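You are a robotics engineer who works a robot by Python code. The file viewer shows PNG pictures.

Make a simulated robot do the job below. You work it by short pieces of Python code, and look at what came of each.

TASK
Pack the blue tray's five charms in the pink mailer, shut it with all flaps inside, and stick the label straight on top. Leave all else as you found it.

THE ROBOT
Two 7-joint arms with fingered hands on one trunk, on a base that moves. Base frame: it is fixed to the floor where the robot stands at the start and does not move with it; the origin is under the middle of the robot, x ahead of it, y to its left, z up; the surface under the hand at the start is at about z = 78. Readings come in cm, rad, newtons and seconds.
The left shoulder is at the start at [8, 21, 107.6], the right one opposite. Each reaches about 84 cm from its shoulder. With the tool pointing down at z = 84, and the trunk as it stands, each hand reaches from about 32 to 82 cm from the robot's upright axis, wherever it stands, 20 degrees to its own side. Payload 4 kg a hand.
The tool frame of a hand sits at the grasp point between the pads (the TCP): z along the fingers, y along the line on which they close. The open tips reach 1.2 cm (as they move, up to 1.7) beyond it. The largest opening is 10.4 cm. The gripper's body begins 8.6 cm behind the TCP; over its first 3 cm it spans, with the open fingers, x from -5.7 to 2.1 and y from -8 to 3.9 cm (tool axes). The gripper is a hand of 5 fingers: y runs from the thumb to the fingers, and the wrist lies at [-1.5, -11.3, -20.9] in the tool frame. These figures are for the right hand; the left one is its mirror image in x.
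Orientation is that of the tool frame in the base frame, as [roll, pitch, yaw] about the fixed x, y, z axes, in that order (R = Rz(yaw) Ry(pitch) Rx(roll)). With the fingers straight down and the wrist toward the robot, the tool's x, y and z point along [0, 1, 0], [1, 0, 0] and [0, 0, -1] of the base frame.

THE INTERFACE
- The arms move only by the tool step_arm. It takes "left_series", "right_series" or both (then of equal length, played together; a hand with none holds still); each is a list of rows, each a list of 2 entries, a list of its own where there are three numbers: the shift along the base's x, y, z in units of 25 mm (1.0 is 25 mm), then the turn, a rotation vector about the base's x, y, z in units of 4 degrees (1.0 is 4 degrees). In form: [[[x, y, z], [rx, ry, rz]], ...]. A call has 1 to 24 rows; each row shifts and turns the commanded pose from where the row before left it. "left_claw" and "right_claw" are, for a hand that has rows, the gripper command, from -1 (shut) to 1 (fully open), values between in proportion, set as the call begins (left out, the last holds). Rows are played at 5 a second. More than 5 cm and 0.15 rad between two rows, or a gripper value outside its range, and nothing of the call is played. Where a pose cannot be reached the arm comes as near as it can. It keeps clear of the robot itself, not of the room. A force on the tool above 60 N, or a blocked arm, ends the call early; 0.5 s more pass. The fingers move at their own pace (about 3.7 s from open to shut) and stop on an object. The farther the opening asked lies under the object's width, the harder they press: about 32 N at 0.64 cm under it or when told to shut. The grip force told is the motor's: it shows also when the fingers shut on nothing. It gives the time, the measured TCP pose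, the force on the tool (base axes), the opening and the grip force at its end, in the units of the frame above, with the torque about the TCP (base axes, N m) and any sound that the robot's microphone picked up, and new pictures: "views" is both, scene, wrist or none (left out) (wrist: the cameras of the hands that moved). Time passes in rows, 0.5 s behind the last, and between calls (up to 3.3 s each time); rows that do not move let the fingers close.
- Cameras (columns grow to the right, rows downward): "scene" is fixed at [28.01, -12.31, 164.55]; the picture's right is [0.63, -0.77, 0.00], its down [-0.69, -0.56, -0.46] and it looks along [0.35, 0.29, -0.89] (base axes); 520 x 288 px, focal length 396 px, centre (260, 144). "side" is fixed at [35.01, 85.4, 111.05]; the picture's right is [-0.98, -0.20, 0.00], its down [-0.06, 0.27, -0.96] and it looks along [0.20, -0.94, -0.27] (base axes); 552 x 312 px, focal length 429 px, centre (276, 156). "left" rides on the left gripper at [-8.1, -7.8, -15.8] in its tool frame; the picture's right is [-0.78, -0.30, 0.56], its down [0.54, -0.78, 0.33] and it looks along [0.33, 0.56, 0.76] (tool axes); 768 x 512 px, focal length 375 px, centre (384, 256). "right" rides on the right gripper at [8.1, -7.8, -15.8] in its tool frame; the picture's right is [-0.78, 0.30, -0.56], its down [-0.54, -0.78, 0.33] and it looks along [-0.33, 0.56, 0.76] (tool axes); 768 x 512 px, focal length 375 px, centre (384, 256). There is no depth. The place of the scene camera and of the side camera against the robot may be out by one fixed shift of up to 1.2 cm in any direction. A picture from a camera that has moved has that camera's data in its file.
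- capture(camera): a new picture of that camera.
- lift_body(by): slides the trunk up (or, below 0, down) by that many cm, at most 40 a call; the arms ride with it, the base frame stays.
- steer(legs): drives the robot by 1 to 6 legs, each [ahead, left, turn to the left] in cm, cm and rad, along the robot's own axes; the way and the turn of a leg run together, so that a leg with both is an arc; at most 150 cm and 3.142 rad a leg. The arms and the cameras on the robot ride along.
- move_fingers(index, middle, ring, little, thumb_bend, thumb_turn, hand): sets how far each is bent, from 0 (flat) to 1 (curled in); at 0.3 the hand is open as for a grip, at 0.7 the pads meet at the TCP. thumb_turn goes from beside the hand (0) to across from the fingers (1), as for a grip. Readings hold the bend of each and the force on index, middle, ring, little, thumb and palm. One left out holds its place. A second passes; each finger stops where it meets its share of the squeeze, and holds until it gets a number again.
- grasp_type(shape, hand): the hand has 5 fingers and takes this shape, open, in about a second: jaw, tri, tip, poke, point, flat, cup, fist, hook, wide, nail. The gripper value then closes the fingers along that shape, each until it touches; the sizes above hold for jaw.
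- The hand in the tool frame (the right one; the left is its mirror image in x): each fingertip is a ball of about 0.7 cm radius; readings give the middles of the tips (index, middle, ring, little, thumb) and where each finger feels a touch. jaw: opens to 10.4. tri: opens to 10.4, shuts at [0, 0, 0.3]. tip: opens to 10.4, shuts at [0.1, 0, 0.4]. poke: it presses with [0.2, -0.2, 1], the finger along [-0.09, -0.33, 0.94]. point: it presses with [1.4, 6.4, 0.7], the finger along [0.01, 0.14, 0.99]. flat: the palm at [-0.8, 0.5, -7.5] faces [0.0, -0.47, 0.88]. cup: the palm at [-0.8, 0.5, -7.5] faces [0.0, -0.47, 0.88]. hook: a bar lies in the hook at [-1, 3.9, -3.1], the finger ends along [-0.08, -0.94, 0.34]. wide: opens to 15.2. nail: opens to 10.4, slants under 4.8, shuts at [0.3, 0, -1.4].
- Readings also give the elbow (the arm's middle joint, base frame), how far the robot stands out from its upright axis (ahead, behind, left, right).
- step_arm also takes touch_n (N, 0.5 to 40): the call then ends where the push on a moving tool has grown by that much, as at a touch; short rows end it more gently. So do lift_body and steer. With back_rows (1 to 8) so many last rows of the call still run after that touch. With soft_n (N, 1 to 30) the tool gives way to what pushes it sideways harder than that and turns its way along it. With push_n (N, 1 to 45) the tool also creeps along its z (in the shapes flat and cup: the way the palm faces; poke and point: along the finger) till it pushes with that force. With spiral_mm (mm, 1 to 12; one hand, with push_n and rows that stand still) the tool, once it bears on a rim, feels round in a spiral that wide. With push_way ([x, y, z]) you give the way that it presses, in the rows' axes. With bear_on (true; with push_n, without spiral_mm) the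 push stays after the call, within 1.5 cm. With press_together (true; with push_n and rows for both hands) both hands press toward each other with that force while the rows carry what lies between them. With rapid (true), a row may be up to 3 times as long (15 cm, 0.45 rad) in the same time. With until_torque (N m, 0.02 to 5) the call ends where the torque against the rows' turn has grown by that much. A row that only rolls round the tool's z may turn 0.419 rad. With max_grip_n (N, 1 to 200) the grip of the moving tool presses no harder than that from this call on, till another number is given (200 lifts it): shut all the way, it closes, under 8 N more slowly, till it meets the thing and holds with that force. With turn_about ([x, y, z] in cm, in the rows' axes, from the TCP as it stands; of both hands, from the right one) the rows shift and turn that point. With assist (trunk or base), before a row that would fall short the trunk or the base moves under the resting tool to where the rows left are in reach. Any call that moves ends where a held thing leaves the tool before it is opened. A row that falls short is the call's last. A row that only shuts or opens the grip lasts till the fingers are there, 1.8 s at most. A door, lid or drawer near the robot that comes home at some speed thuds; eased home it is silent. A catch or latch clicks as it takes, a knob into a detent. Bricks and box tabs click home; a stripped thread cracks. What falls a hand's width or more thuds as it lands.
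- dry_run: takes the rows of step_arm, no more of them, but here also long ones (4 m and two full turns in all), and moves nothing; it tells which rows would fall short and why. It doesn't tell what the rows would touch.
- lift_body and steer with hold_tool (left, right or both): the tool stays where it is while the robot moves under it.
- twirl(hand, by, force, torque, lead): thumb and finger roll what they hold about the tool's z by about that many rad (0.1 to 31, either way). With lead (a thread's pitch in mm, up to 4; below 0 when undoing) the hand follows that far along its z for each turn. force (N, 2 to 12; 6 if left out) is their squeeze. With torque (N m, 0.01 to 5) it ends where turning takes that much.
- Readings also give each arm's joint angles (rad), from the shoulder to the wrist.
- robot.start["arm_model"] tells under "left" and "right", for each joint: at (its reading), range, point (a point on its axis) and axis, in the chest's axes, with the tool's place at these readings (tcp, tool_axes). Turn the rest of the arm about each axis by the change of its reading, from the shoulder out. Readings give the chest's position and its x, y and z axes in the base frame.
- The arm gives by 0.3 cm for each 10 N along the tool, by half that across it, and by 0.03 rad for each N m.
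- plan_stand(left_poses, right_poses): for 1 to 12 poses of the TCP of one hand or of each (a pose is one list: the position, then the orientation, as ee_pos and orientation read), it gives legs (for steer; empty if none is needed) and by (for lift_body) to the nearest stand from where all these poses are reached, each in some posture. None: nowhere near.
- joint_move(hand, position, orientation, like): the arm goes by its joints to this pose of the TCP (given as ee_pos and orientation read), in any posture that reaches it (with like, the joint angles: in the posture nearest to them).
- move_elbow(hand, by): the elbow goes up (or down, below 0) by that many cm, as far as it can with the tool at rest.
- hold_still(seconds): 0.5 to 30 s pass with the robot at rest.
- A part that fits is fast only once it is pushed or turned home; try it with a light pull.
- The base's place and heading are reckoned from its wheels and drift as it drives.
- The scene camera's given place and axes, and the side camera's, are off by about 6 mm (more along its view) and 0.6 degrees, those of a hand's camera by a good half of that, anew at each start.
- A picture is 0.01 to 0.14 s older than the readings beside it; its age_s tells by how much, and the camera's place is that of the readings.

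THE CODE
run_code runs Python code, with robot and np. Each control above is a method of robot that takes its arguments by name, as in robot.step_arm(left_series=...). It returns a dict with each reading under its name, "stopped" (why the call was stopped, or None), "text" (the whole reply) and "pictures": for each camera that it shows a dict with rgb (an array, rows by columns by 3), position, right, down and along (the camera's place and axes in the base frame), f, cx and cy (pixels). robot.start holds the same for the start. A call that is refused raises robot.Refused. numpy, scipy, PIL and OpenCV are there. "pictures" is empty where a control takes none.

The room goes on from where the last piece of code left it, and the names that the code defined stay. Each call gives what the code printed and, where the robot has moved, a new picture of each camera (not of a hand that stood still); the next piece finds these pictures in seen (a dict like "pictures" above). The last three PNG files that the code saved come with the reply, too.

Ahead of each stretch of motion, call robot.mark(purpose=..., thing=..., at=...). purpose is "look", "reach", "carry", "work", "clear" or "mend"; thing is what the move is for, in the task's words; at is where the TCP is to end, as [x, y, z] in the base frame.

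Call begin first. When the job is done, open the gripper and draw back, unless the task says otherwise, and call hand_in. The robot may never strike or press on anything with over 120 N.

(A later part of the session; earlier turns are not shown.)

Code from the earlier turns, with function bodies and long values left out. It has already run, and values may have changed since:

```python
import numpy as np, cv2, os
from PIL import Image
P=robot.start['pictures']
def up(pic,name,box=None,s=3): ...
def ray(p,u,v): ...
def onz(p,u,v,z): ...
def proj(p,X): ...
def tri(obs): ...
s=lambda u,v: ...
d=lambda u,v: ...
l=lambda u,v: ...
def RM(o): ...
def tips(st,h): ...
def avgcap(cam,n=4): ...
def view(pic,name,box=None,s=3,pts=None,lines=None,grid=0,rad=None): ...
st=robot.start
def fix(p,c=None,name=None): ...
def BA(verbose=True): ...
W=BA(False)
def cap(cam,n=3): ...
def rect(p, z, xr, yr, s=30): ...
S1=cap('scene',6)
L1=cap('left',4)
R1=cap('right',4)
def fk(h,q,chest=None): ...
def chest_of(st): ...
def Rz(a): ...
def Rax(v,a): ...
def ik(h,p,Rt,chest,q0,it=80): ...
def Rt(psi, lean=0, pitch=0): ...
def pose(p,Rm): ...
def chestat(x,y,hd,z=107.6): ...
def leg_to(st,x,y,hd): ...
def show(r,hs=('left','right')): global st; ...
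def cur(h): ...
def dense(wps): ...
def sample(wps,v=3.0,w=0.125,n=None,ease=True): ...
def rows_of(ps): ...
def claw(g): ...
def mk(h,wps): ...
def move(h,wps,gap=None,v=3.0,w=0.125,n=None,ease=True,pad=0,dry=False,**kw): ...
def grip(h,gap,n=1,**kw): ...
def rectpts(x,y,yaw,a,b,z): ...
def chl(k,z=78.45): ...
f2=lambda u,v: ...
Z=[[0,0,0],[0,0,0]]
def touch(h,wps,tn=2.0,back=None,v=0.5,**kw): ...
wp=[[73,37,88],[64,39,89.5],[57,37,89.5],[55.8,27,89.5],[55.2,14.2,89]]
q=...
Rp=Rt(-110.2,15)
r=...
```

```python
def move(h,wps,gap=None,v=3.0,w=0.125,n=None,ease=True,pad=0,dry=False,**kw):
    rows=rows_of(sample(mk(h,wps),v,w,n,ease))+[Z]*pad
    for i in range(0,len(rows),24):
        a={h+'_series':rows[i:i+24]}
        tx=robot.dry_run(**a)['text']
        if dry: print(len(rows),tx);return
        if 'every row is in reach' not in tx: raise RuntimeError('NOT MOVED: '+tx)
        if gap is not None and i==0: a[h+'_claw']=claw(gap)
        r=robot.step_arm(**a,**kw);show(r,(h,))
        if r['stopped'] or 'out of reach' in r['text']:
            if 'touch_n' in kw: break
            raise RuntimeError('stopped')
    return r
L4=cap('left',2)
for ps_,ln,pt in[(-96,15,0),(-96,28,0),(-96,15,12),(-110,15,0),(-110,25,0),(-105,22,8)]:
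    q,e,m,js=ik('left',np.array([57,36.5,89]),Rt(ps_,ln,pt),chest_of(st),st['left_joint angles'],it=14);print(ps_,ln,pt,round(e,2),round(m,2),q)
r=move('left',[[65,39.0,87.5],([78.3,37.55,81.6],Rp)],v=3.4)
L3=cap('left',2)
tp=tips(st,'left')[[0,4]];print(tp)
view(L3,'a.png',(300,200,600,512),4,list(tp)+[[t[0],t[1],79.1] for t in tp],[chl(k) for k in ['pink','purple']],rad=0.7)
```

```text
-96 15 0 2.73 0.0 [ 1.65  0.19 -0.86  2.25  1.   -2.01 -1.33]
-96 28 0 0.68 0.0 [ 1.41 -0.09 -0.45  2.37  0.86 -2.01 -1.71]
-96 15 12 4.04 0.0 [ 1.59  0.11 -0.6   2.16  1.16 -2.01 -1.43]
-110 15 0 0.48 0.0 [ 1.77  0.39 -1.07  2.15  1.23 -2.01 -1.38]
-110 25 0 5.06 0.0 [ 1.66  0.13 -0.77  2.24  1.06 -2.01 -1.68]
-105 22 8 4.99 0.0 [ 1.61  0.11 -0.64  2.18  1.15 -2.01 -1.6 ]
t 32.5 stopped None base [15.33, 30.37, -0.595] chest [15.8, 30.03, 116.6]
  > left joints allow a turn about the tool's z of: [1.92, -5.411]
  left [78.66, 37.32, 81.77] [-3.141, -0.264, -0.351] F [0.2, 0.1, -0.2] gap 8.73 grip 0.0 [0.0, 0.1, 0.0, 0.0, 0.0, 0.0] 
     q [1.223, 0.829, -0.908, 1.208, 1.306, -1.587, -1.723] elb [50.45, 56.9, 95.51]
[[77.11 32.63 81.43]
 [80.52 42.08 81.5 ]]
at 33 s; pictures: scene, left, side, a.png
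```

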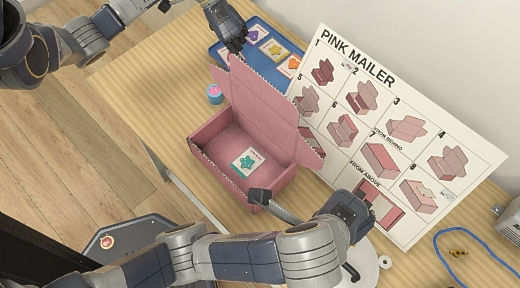

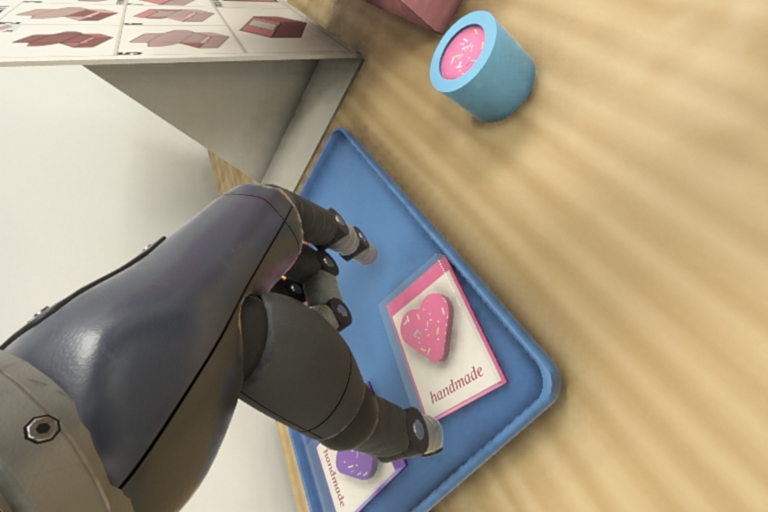

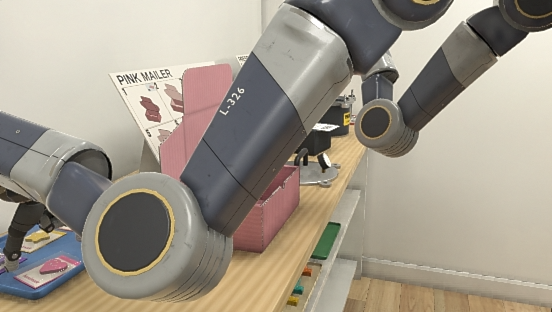

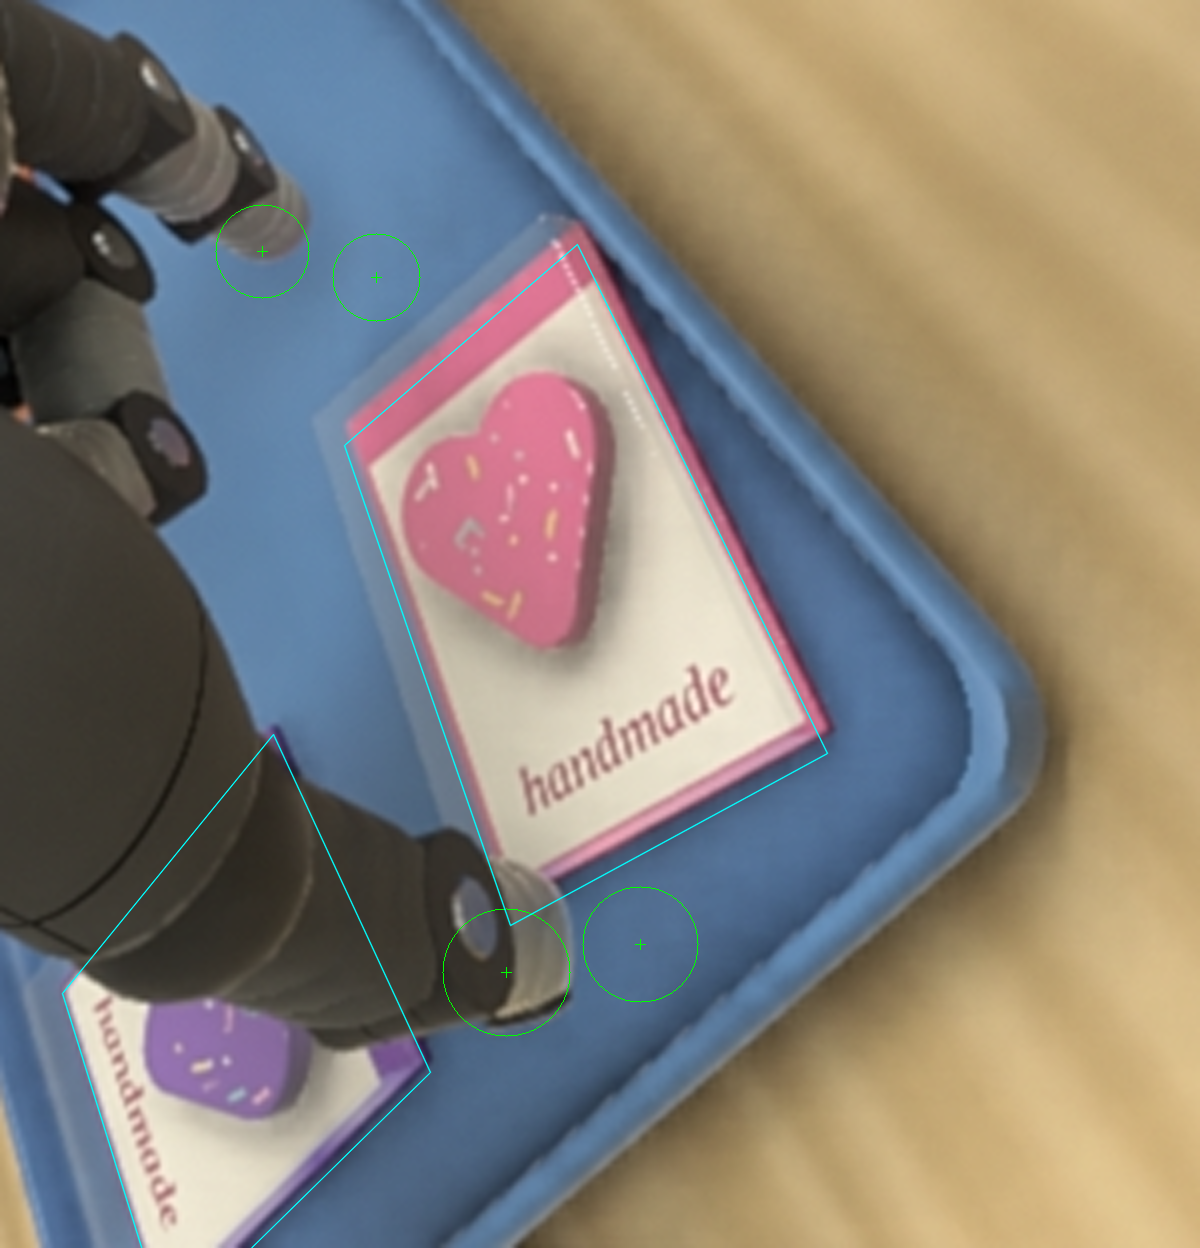

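```python
MOUNT={}
for h in('left','right'):
    p0=np.array(robot.start[h+'_ee_pos']);Rm=RM(robot.start[h+'_orientation']);c=fix(P[h])
    MOUNT[h]=(Rm.T@(c['position']-p0),Rm.T@np.stack([c['right'],c['down'],c['along']],1));print(MOUNT[h][0])
def handcam(p,h,tp=None):
    p0,Rm=tp or cur(h);B=Rm@MOUNT[h][1];q=dict(p);q.update(position=p0+Rm@MOUNT[h][0],right=B[:,0],down=B[:,1],along=B[:,2],name=h,tool=(p0,Rm),raw=dict(p,name=h));return q
def cap(cam,n=2):
    p=avgcap(cam,n);p['name']=cam
    return handcam(p,cam) if cam in MOUNT else fix(p)
r=move('left',[[78.4,37.5,79.5]],v=0.9)
grip('left',6.0,n=1,max_grip_n=5)
robot.mark(purpose='carry',thing='pink charm',at=[56,14,80.8])
Rb=Rt(-96.5,15)
wp=[[78.4,37.5,81.5],[73,38.5,87],[64,39,89.5],[57,36.5,89.5],([55.8,27,89.5],Rt(-104,15)),([55.6,14.2,88],Rb),[56,14.0,80.75]]
move('left',wp,dry=True,v=3.2)
```

```text
[ -8.13  -7.61 -15.71]
[  8.09  -7.98 -15.74]
t 34.2 stopped None base [15.33, 30.37, -0.595] chest [15.79, 30.04, 116.59]
  > left joints allow a turn about the tool's z of: [1.745, -3.665]
  left [78.32, 37.6, 79.53] [-3.141, -0.264, -0.351] F [-0.3, 0.4, 0.3] gap 8.73 grip 0.1 [0.1, 0.0, 0.0, 0.0, 0.1, 0.0] 
     q [1.229, 0.792, -0.916, 1.18, 1.281, -1.559, -1.77] elb [49.62, 56.42, 94.63]
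t 35.3 stopped None base [15.33, 30.37, -0.595] chest [15.77, 30.03, 116.6]
  > left joints allow a turn about the tool's z of: [1.745, -3.665]
  left [78.34, 37.42, 79.59] [-3.141, -0.264, -0.351] F [0.0, 0.7, 2.4] gap 7.08 grip 5.0 [4.8, 0.1, 0.0, 0.0, 5.6, 0.0] 
     q [1.229, 0.792, -0.916, 1.182, 1.281, -1.559, -1.768] elb [49.62, 56.42, 94.63]
20 every row is in reach
left fingertips at the last pose, as now bent (base frame): [[55.4, 9.8, 80.3], [55.4, 14.6, 85.8], [56.8, 14.8, 87.0], [57.7, 14.7, 87.9], [56.4, 18.3, 80.4]]
at 35 s; pictures: scene, left, side
```

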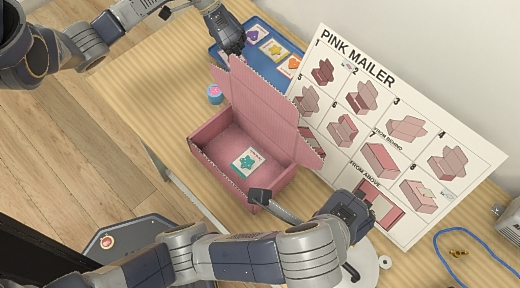

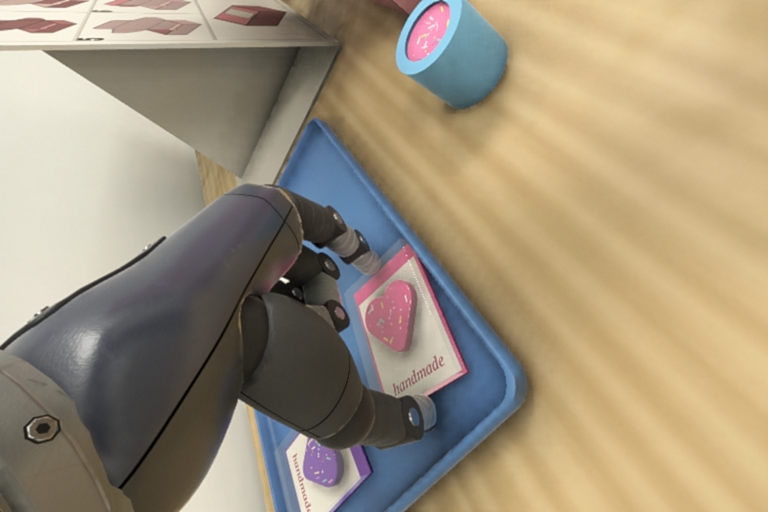

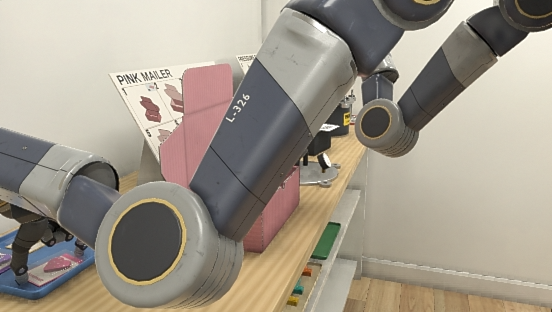

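```python
r=move('left',wp,v=3.2)
Rq=Rt(-97.5,15)
back=[[55.6,14.6,87.5],([55.8,27,89.5],Rt(-104,15)),([57,36.5,89.5],Rt(-112,13)),([65,39.3,88],Rt(-112,13))]
if st['left_finger_force']>3:
    robot.mark(purpose='clear',thing='pink charm',at=[55.5,15,88])
    r=grip('left',8.3,n=1,views='wrist');Image.fromarray(r['pictures']['left']['rgb']).save('a.png')
    move('left',back+[([88.2,37.3,81.6],Rq)],dry=True,v=3.4)
```

```text
t 40.5 stopped None base [15.33, 30.37, -0.595] chest [15.68, 30.06, 116.6]
  > left joints allow a turn about the tool's z of: [3.491, -0.698]
  left [55.76, 13.93, 80.78] [-3.14, -0.262, -0.116] F [0.5, 0.4, -0.5] gap 7.25 grip 5.3 [4.4, 0.1, 0.0, 0.0, 4.6, 0.0] 
     q [1.143, 0.236, -1.431, 1.972, 0.492, -1.342, -0.766] elb [38.46, 48.39, 87.27]
t 41.8 stopped None base [15.33, 30.37, -0.595] chest [15.68, 30.06, 116.6]
  > left joints allow a turn about the tool's z of: [3.491, -0.698]
  left [55.75, 13.92, 80.79] [-3.14, -0.262, -0.118] F [0.7, 0.4, 0.4] gap 8.32 grip 0.0 [0.1, 0.1, 0.1, 0.0, 0.0, 0.0] 
     q [1.141, 0.237, -1.431, 1.972, 0.492, -1.342, -0.764] elb [38.46, 48.39, 87.27]
21 every row is in reach
left fingertips at the last pose, as now bent (base frame): [[87.8, 32.7, 81.1], [88.0, 38.0, 86.4], [89.2, 38.0, 87.8], [90.2, 38.1, 88.7], [89.0, 42.4, 81.2]]
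at 42 s; pictures: scene, left, side, a.png
```

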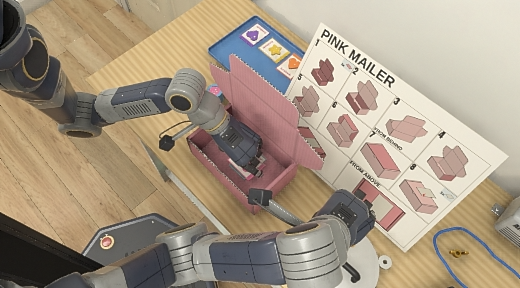

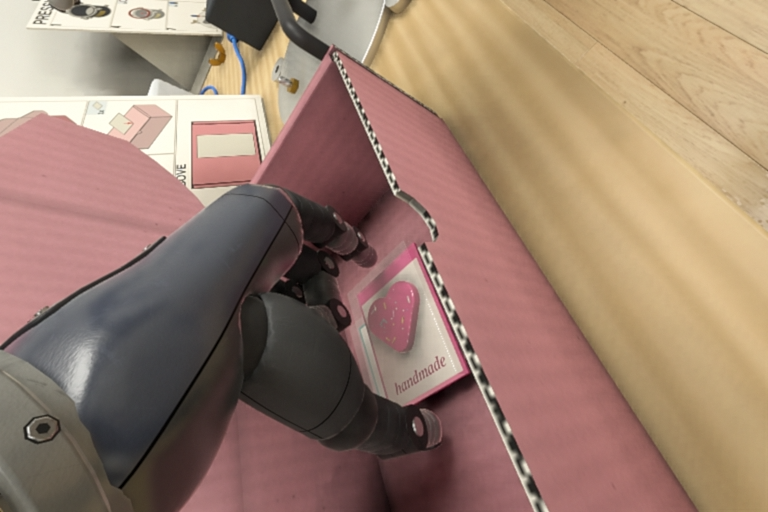

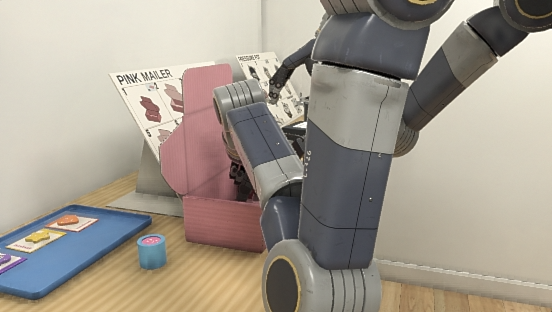

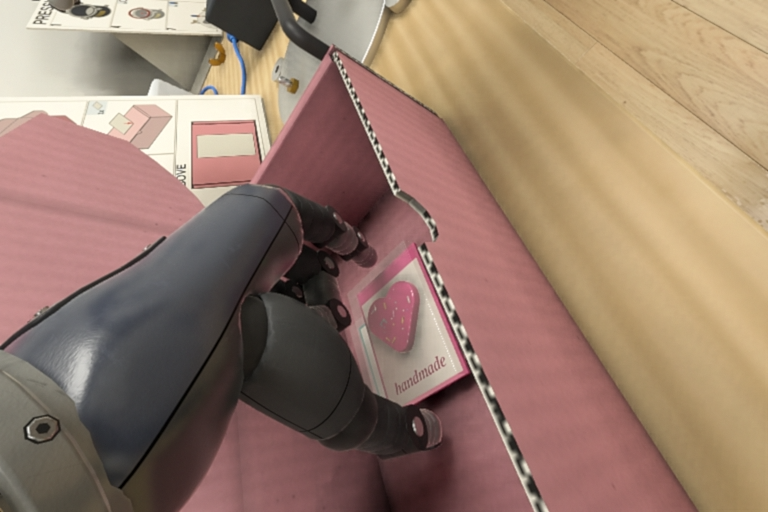

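```python
robot.mark(purpose='reach',thing='yellow charm',at=[87.3,29.5,79.55])
Ry=Rt(-8.6,0)
def move2(h,wps,k,gap,v=3.4,w=0.135):
    # one path; the opening is changed from row k on
    rows=rows_of(sample(mk(h,wps),v,w))
    parts=[rows[:k]]+[rows[i:i+24] for i in range(k,len(rows),24)]
    for i,rw in enumerate(parts):
        a={h+'_series':rw};tx=robot.dry_run(**a)['text']
        if 'every row is in reach' not in tx: raise RuntimeError('NOT MOVED: '+tx)
        if i==1:a[h+'_claw']=claw(gap)
        r=robot.step_arm(**a);show(r,(h,))
        if r['stopped'] or 'out of reach' in r['text']: raise RuntimeError('stopped')
wp=back+[([77,36.5,86.5],Rt(-72,8)),([87.25,29.5,81.5],Ry)]
print(len(sample(mk('left',wp),3.4,0.135)))
for p,Rm in sample(mk('left',wp),3.4,0.135)[10:]: print(p,p+Rm@[-8.1,-7.8,-15.8])
move2('left',wp,4,6.4)
L3=cap('left',2)
tp=tips(st,'left')[[0,4]];print(tp)
view(L3,'a.png',(300,200,600,512),3,list(tp)+[[t[0],t[1],79.1] for t in tp],[chl(k) for k in ['yellow','purple','orange']],rad=0.7)
```

```text
28
[58.1  37.5  89.33] [ 50.41  49.02 102.9 ]
[61.2  38.72 88.71] [ 53.51  50.24 102.28]
[64.48 39.28 88.08] [ 56.79  50.8  101.66]
[67.83 39.07 87.64] [ 59.54  50.07 101.29]
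[70.39 38.57 87.38] [ 60.95  48.37 101.19]
[72.36 38.06 87.18] [ 61.93  46.51 101.17]
[74.11 37.52 86.98] [ 62.89  44.52 101.16]
[75.76 36.96 86.74] [ 63.95  42.41 101.12]
[77.42 36.34 86.4 ] [ 65.21  40.19 100.97]
[79.03 35.65 85.97] [ 66.61  37.92 100.69]
[80.54 34.9  85.47] [ 68.11  35.63 100.34]
[81.94 34.09 84.91] [69.68 33.35 99.92]
[83.23 33.25 84.3 ] [71.31 31.09 99.45]
[84.4  32.36 83.65] [73.   28.88 98.95]
[85.46 31.44 82.97] [74.73 26.74 98.42]
[86.4  30.5  82.26] [76.49 24.67 97.87]
[86.99 29.82 81.74] [77.74 23.29 97.49]
[87.25 29.5  81.5 ] [78.33 22.66 97.3 ]
t 43.1 stopped None base [15.33, 30.37, -0.595] chest [15.65, 30.1, 116.73]
  > left joints allow a turn about the tool's z of: [3.491, -0.873]
  left [55.82, 18.14, 88.92] [3.14, -0.264, -0.141] F [-0.2, -0.3, -0.3] gap 8.46 grip 0.0 [0.0, 0.1, 0.1, 0.0, 0.0, 0.0] 
     q [1.042, 0.442, -1.21, 2.173, 0.723, -1.588, -0.641] elb [44.13, 49.94, 89.15]
t 48.8 stopped None base [15.33, 30.37, -0.595] chest [15.83, 30.09, 116.7]
  > left joints allow a turn about the tool's z of: [1.571, -1.745]
  left [87.31, 29.66, 81.42] [-3.138, 0.004, 1.421] F [-0.5, 0.7, -0.7] gap 6.6 grip 0.1 [0.1, 0.0, 0.0, 0.0, 0.0, 0.0] 
     q [0.836, 0.744, -0.81, 1.286, 0.276, -1.218, 0.424] elb [52.3, 48.83, 93.48]
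[[91.16 29.04 80.99]
 [83.38 30.26 81.18]]
at 49 s; pictures: scene, left, side, a.png
```

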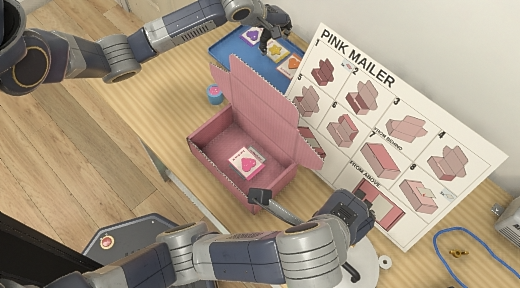

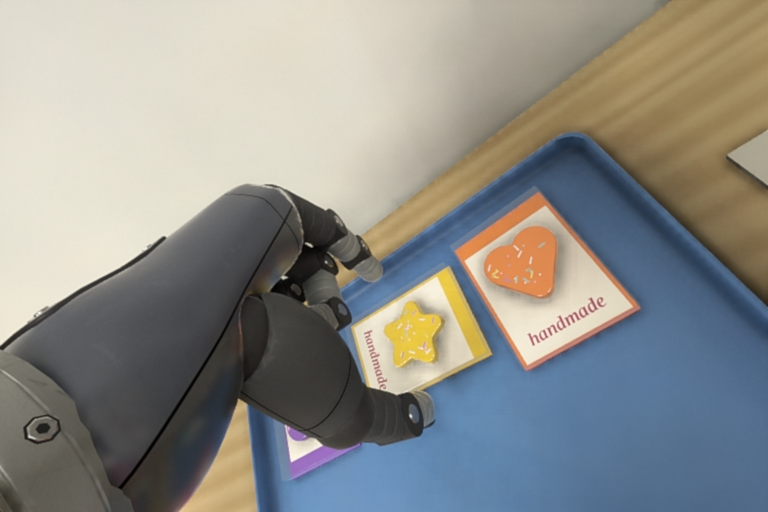

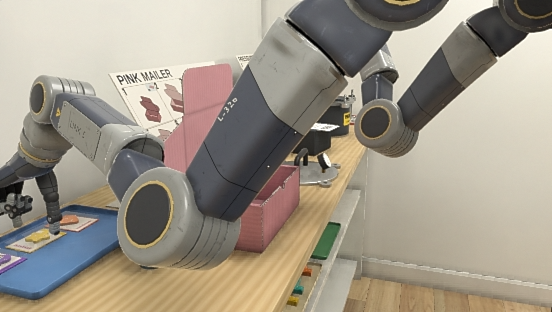

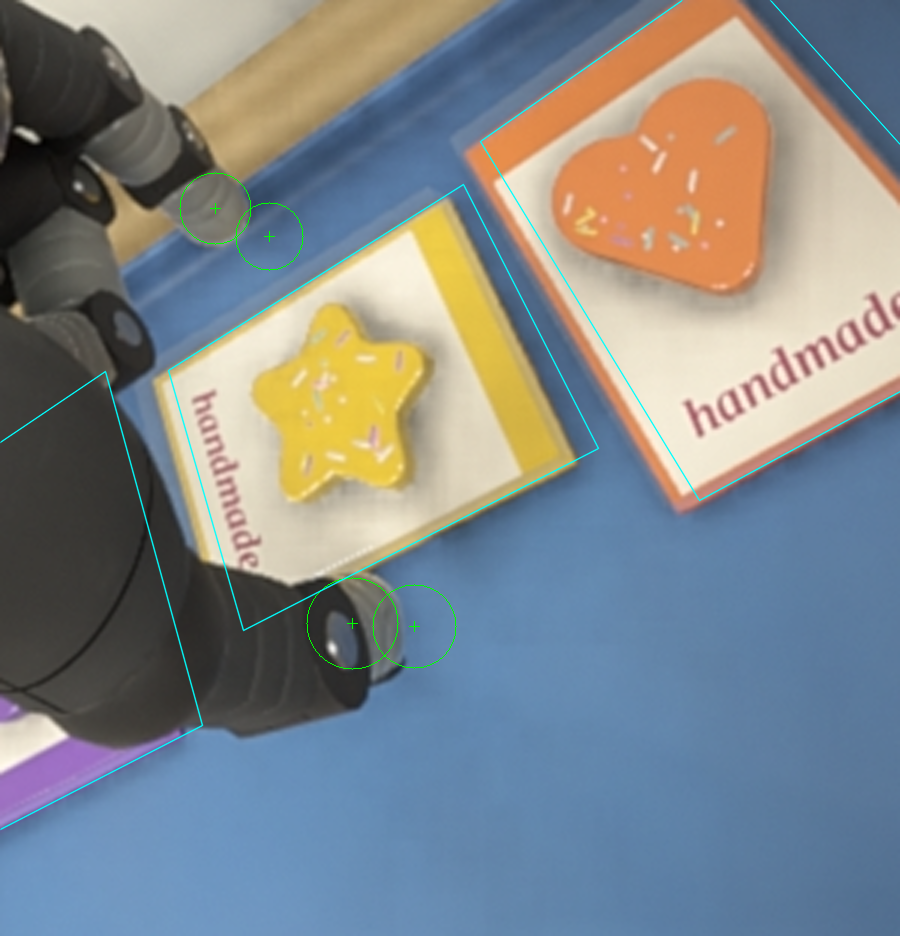

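```python
r=move('left',[[87.3,29.9,79.5]],v=0.9)
grip('left',4.0,n=1,max_grip_n=5)
robot.mark(purpose='carry',thing='yellow charm',at=[55.8,14,82.1])
if st['left_finger_force']>3 and st['left_finger_gap']>4.6:
    wp=[[87.2,30,81.8],([77,36.5,87],Rt(-72,6)),([65,39.3,89.5],Rt(-112,10)),[57,36.5,89.7],([55.6,27,89.7],Rt(-104,10)),([55.4,14.2,88.3],Rt(-96.5,10)),[55.8,14.0,82.1]]
    r=move('left',wp,v=3.4,w=0.135)
```

```text
t 50.0 stopped None base [15.33, 30.37, -0.595] chest [15.87, 30.0, 116.6]
  > left joints allow a turn about the tool's z of: [1.571, -1.745]
  left [87.26, 30.05, 79.51] [-3.14, 0.004, 1.42] F [0.5, -0.5, 2.5] gap 6.63 grip 0.1 [2.4, 0.0, 0.0, 0.0, 0.1, 0.0] 
     q [0.855, 0.721, -0.84, 1.26, 0.271, -1.162, 0.426] elb [51.57, 49.2, 93.07]
t 51.1 stopped None base [15.33, 30.37, -0.595] chest [15.89, 30.01, 116.59]
  > left joints allow a turn about the tool's z of: [1.571, -1.745]
  left [87.25, 30.07, 79.53] [3.141, 0.004, 1.42] F [0.6, -1.3, 2.4] gap 4.97 grip 5.2 [6.5, 0.0, 0.0, 0.1, 4.4, 0.0] 
     q [0.855, 0.719, -0.84, 1.264, 0.269, -1.164, 0.428] elb [51.69, 49.04, 93.02]
t 56.4 stopped None base [15.33, 30.37, -0.595] chest [15.88, 29.95, 116.59]
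  > left joints allow a turn about the tool's z of: [3.316, -1.745]
  left [55.57, 17.63, 89.44] [-3.138, -0.178, -0.145] F [0.9, -0.3, 0.2] gap 4.85 grip 5.2 [5.1, 0.0, 0.0, 0.0, 5.0, 0.0] 
     q [1.009, 0.562, -1.204, 2.128, 0.859, -1.583, -0.525] elb [47.48, 50.93, 90.88]
t 58.3 stopped None base [15.33, 30.37, -0.595] chest [15.86, 30.02, 116.54]
  > left joints allow a turn about the tool's z of: [3.316, -0.349]
  left [56.03, 14.2, 82.17] [-3.141, -0.175, -0.107] F [-0.3, 0.3, -0.4] gap 4.85 grip 5.1 [4.8, 0.1, 0.0, 0.1, 4.9, 0.0] 
     q [1.033, 0.412, -1.363, 1.953, 0.66, -1.37, -0.606] elb [43.67, 49.66, 88.7]
at 58 s; pictures: scene, left, side
```

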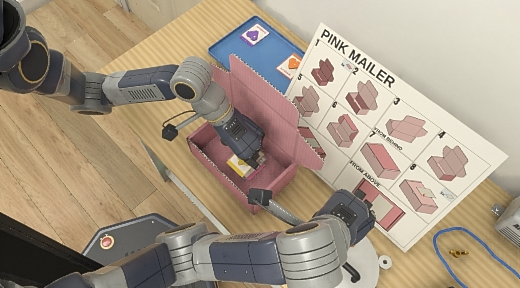

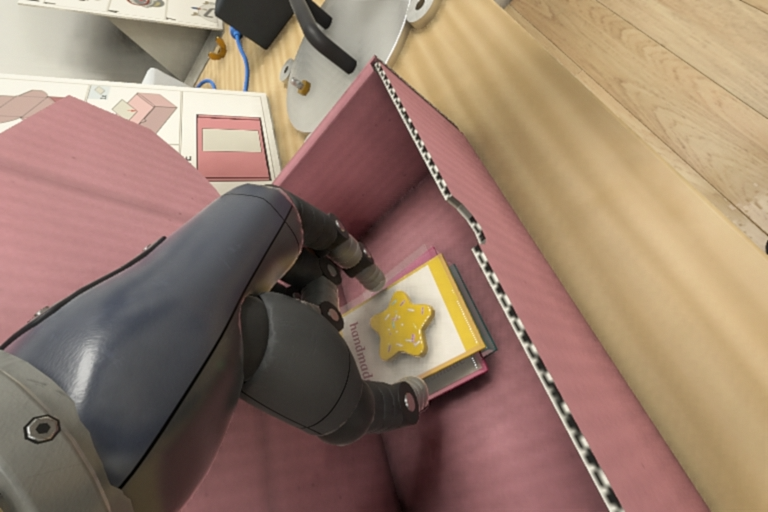

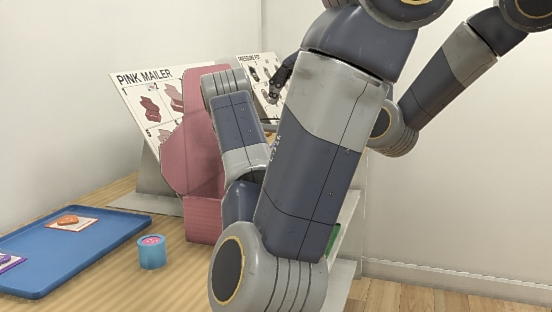

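```python
robot.mark(purpose='clear',thing='yellow charm',at=[55.5,15,88])
r=grip('left',6.4,n=1)
robot.mark(purpose='reach',thing='purple charm',at=[88.2,37.4,79.55])
r=move('left',back+[([88.2,37.4,81.4],Rq)],v=3.4)
L3=cap('left',2)
tp=tips(st,'left')[[0,4]];print(tp)
view(L3,'a.png',(300,200,600,512),3,list(tp)+[[t[0],t[1],79.1] for t in tp],[chl(k) for k in ['purple','orange']],rad=0.7)
```

```text
t 59.6 stopped None base [15.33, 30.37, -0.595] chest [15.85, 30.03, 116.54]
  > left joints allow a turn about the tool's z of: [3.316, -0.349]
  left [56.01, 14.2, 82.18] [-3.141, -0.175, -0.107] F [1.0, 0.7, -0.4] gap 6.68 grip 0.0 [0.0, 0.0, 0.0, 0.0, 0.0, 0.0] 
     q [1.033, 0.412, -1.363, 1.955, 0.658, -1.372, -0.606] elb [43.67, 49.66, 88.7]
t 64.2 stopped None base [15.33, 30.37, -0.595] chest [15.75, 30.05, 116.56]
  > left joints allow a turn about the tool's z of: [0.873, -4.189]
  left [88.17, 37.03, 81.39] [3.141, -0.26, -0.136] F [0.5, -0.2, 0.1] gap 6.69 grip 0.1 [0.0, 0.1, 0.0, 0.0, 0.0, 0.0] 
     q [1.031, 1.04, -0.923, 0.789, 1.415, -1.353, -1.702] elb [56.11, 55.69, 100.16]
[[87.74 33.21 81.08]
 [88.77 40.92 81.1 ]]
at 64 s; pictures: scene, left, side, a.png
```

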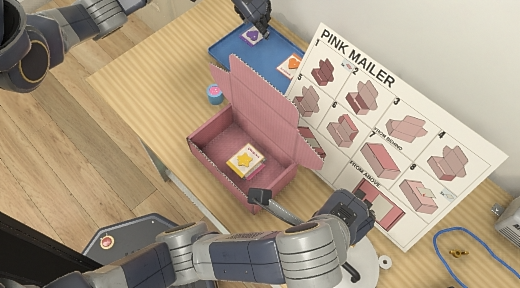

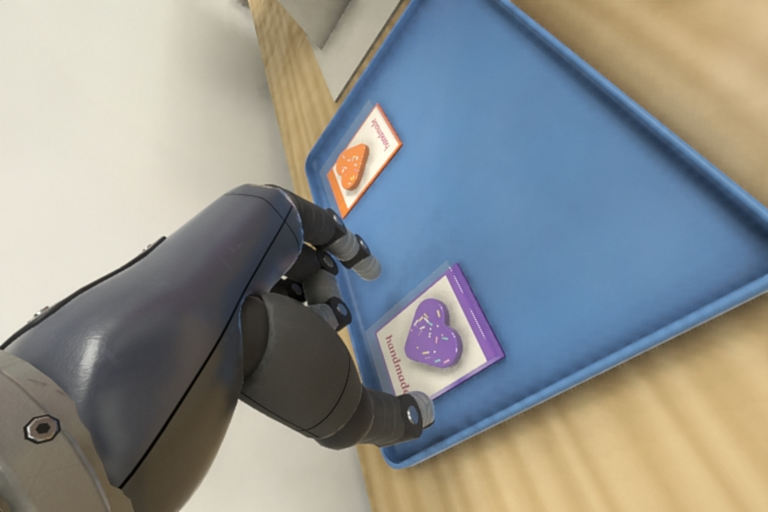

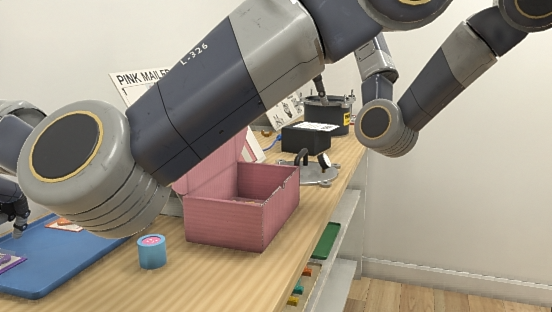

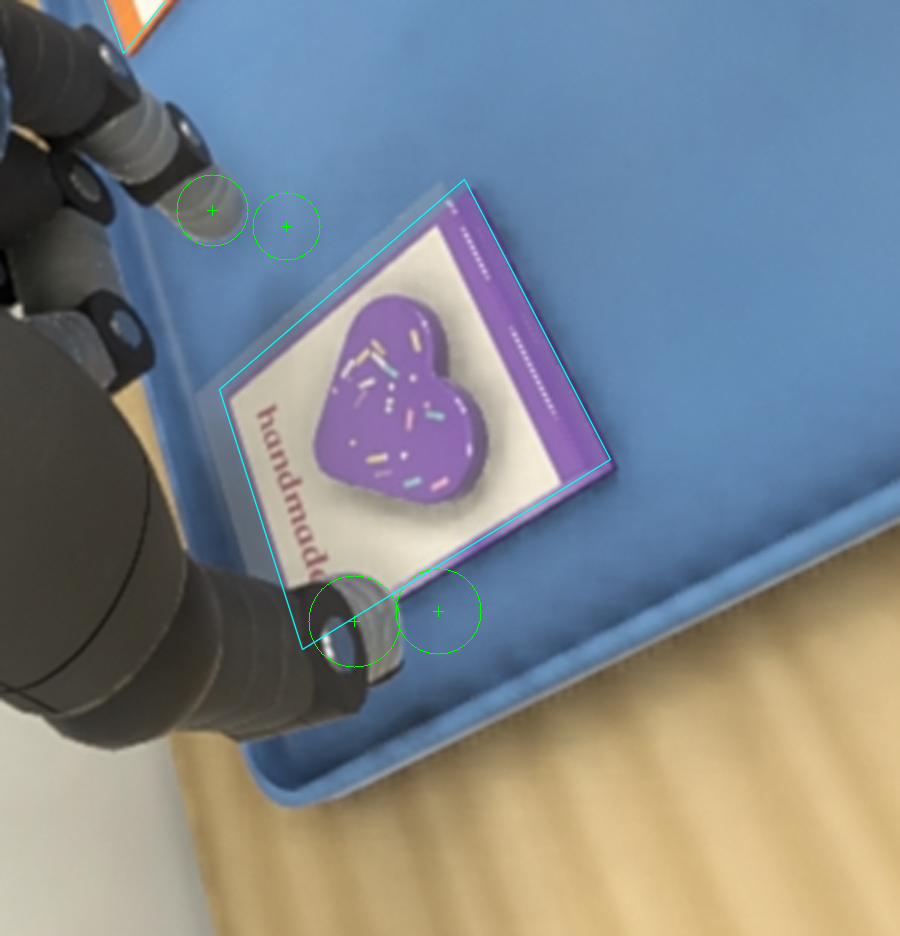

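```python
r=move('left',[[88.2,37.4,80.5],[88.2,37.4,79.52]],v=0.9)
grip('left',4.0,n=1,max_grip_n=5)
robot.mark(purpose='carry',thing='purple charm',at=[56,14,82.8])
fwd=[([65,39.3,89.5],Rt(-112,15)),[57,36.5,89.7],([55.8,27,89.7],Rt(-104,15)),([55.7,14.2,88.3],Rb)]
if st['left_finger_force']>3 and st['left_finger_gap']>4.6:
    r=move('left',[[87.9,37.4,81.8],([77,38.5,87],Rt(-105,15))]+fwd+[[56,14.1,82.75]],v=3.4,w=0.135)
```

```text
t 65.5 stopped None base [15.33, 30.37, -0.595] chest [15.82, 30.13, 116.65]
  > left joints allow a turn about the tool's z of: [0.698, -4.189]
  left [88.32, 37.42, 79.48] [-3.14, -0.262, -0.134] F [-0.3, 0.0, 5.8] gap 6.63 grip 5.4 [1.8, 0.0, 0.0, 0.0, 3.3, 0.0] 
     q [1.019, 1.023, -0.916, 0.738, 1.412, -1.328, -1.752] elb [56.34, 54.59, 100.09]
t 66.2 stopped None base [15.33, 30.37, -0.595] chest [15.82, 30.14, 116.64]
  > left joints allow a turn about the tool's z of: [0.698, -4.189]
  left [88.34, 37.45, 79.5] [3.141, -0.262, -0.136] F [-0.7, 0.8, 4.1] gap 5.08 grip 4.9 [4.7, 0.1, 0.0, 0.1, 6.1, 0.0] 
     q [1.019, 1.023, -0.915, 0.737, 1.414, -1.33, -1.754] elb [56.34, 54.59, 100.09]
t 70.9 stopped None base [15.33, 30.37, -0.595] chest [15.8, 30.08, 116.7]
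  > left joints allow a turn about the tool's z of: [3.491, -3.316]
  left [55.77, 13.88, 82.93] [-3.138, -0.263, -0.114] F [0.4, 0.2, -0.3] gap 4.91 grip 5.4 [4.8, 0.1, 0.0, 0.1, 4.8, 0.0] 
     q [1.065, 0.391, -1.436, 2.005, 0.557, -1.344, -0.602] elb [43.15, 49.83, 89.03]
at 71 s; pictures: scene, left, side
```

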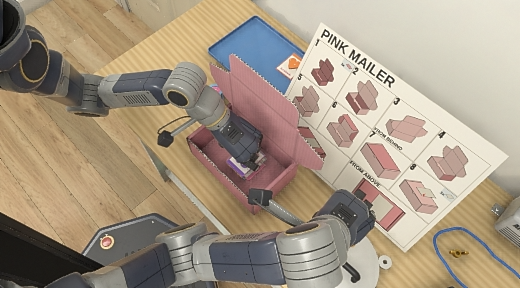

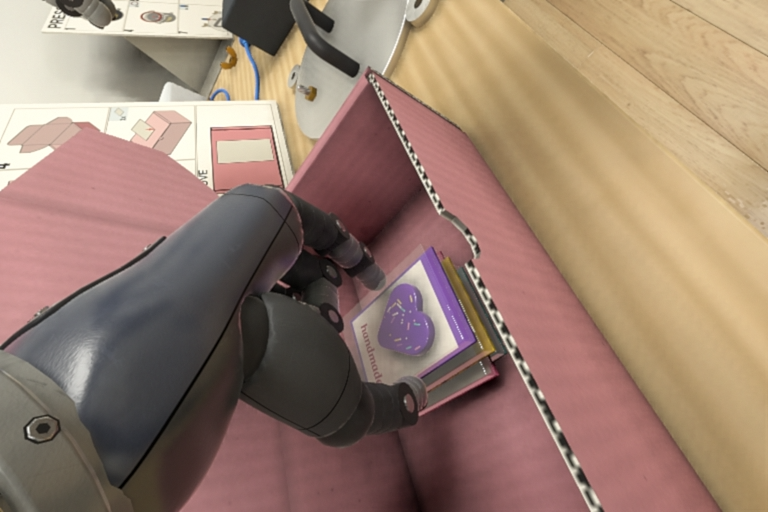

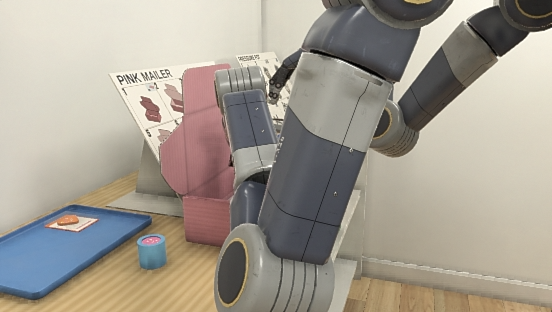

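```python
robot.mark(purpose='clear',thing='purple charm',at=[55.5,15,88])
r=grip('left',6.7,n=1)
robot.mark(purpose='reach',thing='orange charm',at=[86,22.45,79.6])
Ro=Rt(-95.8,15)
r=move('left',back+[([74,37,86.5],Rt(-107,14)),([85.9,22.5,81.4],Ro)],v=3.6)
L3=cap('left',2)
tp=tips(st,'left')[[0,4]];print(tp)
view(L3,'a.png',(300,200,600,512),2,list(tp)+[[t[0],t[1],79.1] for t in tp],[chl(k) for k in ['orange']],rad=0.7)
```

```text
t 72.4 stopped None base [15.33, 30.37, -0.595] chest [15.81, 30.09, 116.7]
  > left joints allow a turn about the tool's z of: [3.491, -3.316]
  left [55.79, 13.9, 82.95] [-3.138, -0.263, -0.114] F [-0.9, 0.1, 0.7] gap 6.66 grip 0.0 [0.0, 0.1, 0.0, 0.0, 0.0, 0.1] 
     q [1.063, 0.393, -1.436, 2.005, 0.559, -1.346, -0.602] elb [43.01, 50.1, 88.91]
t 77.1 stopped None base [15.33, 30.37, -0.595] chest [15.82, 29.96, 116.61]
  > left joints allow a turn about the tool's z of: [0.873, -3.665]
  left [86.09, 22.62, 81.21] [-3.138, -0.259, -0.101] F [0.2, -0.4, -0.4] gap 6.67 grip 0.0 [0.1, 0.0, 0.0, 0.0, 0.1, 0.0] 
     q [0.817, 0.99, -0.974, 0.93, 1.299, -1.169, -1.351] elb [57.5, 50.02, 99.29]
[[85.85 18.63 80.8 ]
 [86.6  26.72 80.93]]
at 77 s; pictures: scene, left, side, a.png
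```

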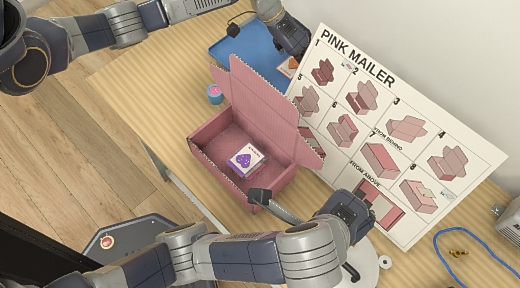

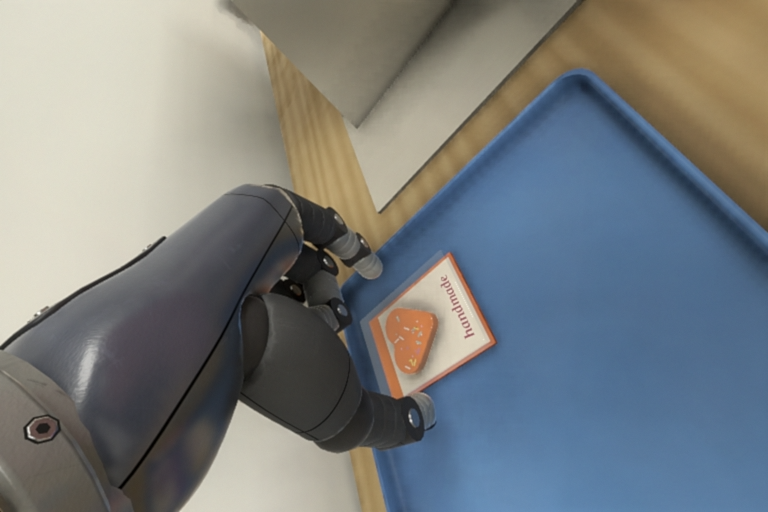

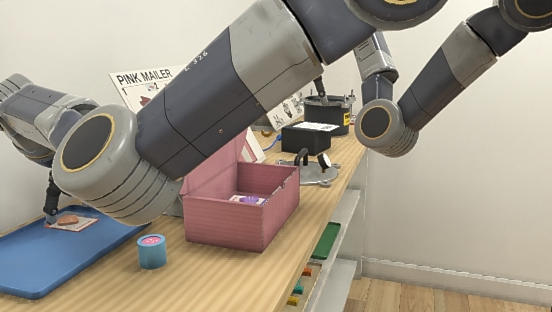

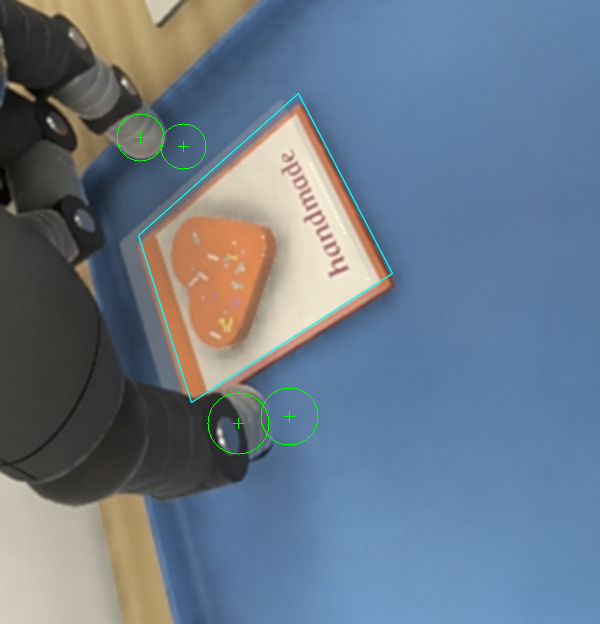

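```python
r=move('left',[[85.95,22.5,79.53]],v=0.9)
grip('left',4.0,n=1,max_grip_n=5)
robot.mark(purpose='carry',thing='orange charm',at=[56,14,83.7])
if st['left_finger_force']>3 and st['left_finger_gap']>4.6:
    r=move('left',[[85.7,22.9,81.8],([74,37,87.5],Rt(-107,15))]+fwd+[[56,14.1,83.7]],v=3.6,w=0.135)
```

```text
t 78.0 stopped None base [15.33, 30.37, -0.595] chest [15.82, 30.11, 116.67]
  > left joints allow a turn about the tool's z of: [0.873, -3.491]
  left [85.88, 22.57, 79.54] [3.139, -0.264, -0.1] F [-0.6, -0.6, 3.2] gap 6.66 grip 0.0 [1.4, 0.1, 0.0, 0.0, 1.4, 0.1] 
     q [0.812, 0.96, -0.97, 0.909, 1.295, -1.14, -1.388] elb [57.0, 49.72, 98.53]
t 79.1 stopped None base [15.33, 30.37, -0.595] chest [15.83, 30.11, 116.66]
  > left joints allow a turn about the tool's z of: [0.873, -3.491]
  left [85.91, 22.54, 79.56] [3.138, -0.267, -0.098] F [-0.2, 0.0, 4.2] gap 5.02 grip 4.8 [6.2, 0.0, 0.0, 0.1, 6.0, 0.0] 
     q [0.81, 0.96, -0.97, 0.911, 1.293, -1.14, -1.386] elb [57.0, 49.72, 98.53]
t 83.9 stopped None base [15.33, 30.37, -0.595] chest [15.79, 30.07, 116.7]
  > left joints allow a turn about the tool's z of: [3.491, -3.316]
  left [55.88, 13.9, 83.74] [-3.137, -0.257, -0.115] F [-0.3, -0.4, -0.8] gap 4.98 grip 5.2 [4.5, 0.0, 0.1, 0.0, 4.6, 0.1] 
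     q [1.03, 0.44, -1.407, 2.012, 0.597, -1.36, -0.565] elb [44.42, 50.39, 89.2]
at 84 s; pictures: scene, left, side
```

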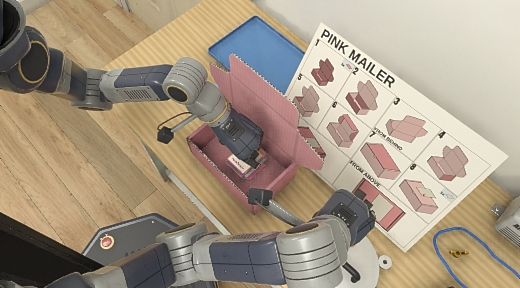

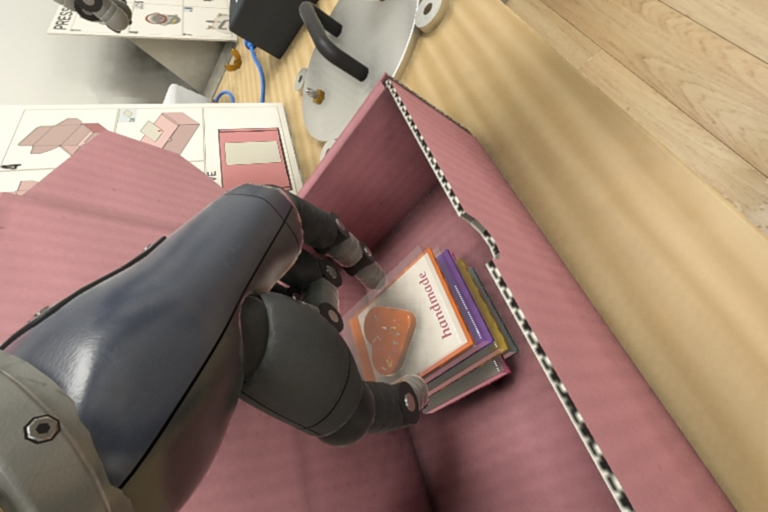

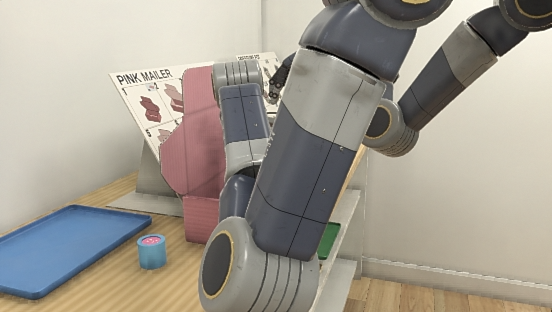

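```python
robot.mark(purpose='clear',thing='orange charm',at=[55.5,15,88])
r=grip('left',6.7,n=1)
BX=dict(x=55.47,y=14.33,yaw=-6.55)
def B(u,v=None,z=None):
    if v is None:u,v,z=u
    return np.array([BX['x'],BX['y'],0])+Rz(BX['yaw'])@np.array([u,v,z],float)
def toB(X): return (np.asarray(X,float)-[BX['x'],BX['y'],0])@Rz(BX['yaw'])
for k in W: print(k,toB(W[k]))
def rectplane(p,o,ea,eb,ar,br,s=30,step=2):
    # picture right = ea, up = eb
    a=np.arange(ar[0],ar[1],1/s);b=np.arange(br[1],br[0],-1/s);Bb,Aa=np.meshgrid(b,a,indexing='ij')
    uv=proj(p,o+Aa[...,None]*ea+Bb[...,None]*eb).astype(np.float32)-0.5
    im=cv2.remap(p['rgb'],uv[...,0],uv[...,1],cv2.INTER_CUBIC)
    for x in range(int(np.ceil(ar[0])),int(ar[1])+1):
        if x%step==0:
            cv2.putText(im,str(x),(int((x-ar[0])*s)-6,12),0,0.4,(0,255,0),1)
            for y in range(int(np.ceil(br[0])),int(br[1])+1):
                if y%step==0: cv2.circle(im,(int((x-ar[0])*s),int((br[1]-y)*s)),1,(0,255,0),-1);cv2.putText(im,str(y),(2,int((br[1]-y)*s)+4),0,0.4,(0,255,0),1)
    return im
eu,ev,ew=Rz(BX['yaw']).T
Image.fromarray(rectplane(L4,B(6.4,0,0),-ev,ew,(-18,18),(82,108),36)).save('a.png')
Image.fromarray(np.hstack([rectplane(L1,B(6.4,0,0),-ev,ew,(-18,0),(82,102),36),rectplane(R1,B(6.4,0,0),-ev,ew,(0,18),(82,102),36)])).save('b.png')
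Image.fromarray(rectplane(S1,B(6.4,0,0),-ev,ew,(-18,18),(82,108),30)).save('c.png')
```

```text
t 85.4 stopped None base [15.33, 30.37, -0.595] chest [15.79, 30.09, 116.69]
  > left joints allow a turn about the tool's z of: [3.491, -3.316]
  left [55.88, 13.91, 83.75] [-3.137, -0.255, -0.115] F [0.2, -0.1, 1.3] gap 6.77 grip 0.2 [0.0, 0.0, 0.0, 0.0, 0.0, 0.0] 
     q [1.028, 0.442, -1.405, 2.012, 0.599, -1.36, -0.565] elb [44.42, 50.39, 89.2]
FLtop [-6.68 10.69 86.01]
FLbot [-6.71 10.73 78.08]
BLtop [ 6.73 10.78 85.75]
FRtop [ -6.7  -10.64  86.14]
FRbot [ -6.71 -10.74  78.35]
BRtop [  6.4  -11.02  86.38]
LflapUp [ 6.54 16.51 95.93]
LflapLo [ 6.55 16.57 91.68]
RflapUp [  7.01 -16.5   95.22]
RflapLo [  6.58 -16.58  91.65]
lidTL [ 6.61  9.59 99.  ]
cup [ 7.98 18.52 81.57]
sheetTR [ 25.73 -39.55 104.46]
sheetTL [ 25.7    2.59 104.53]
nut [  3.84 -30.52  78.86]
trayFL [16.77 31.43 78.74]
at 85 s; pictures: scene, left, side, a.png, b.png, c.png
```

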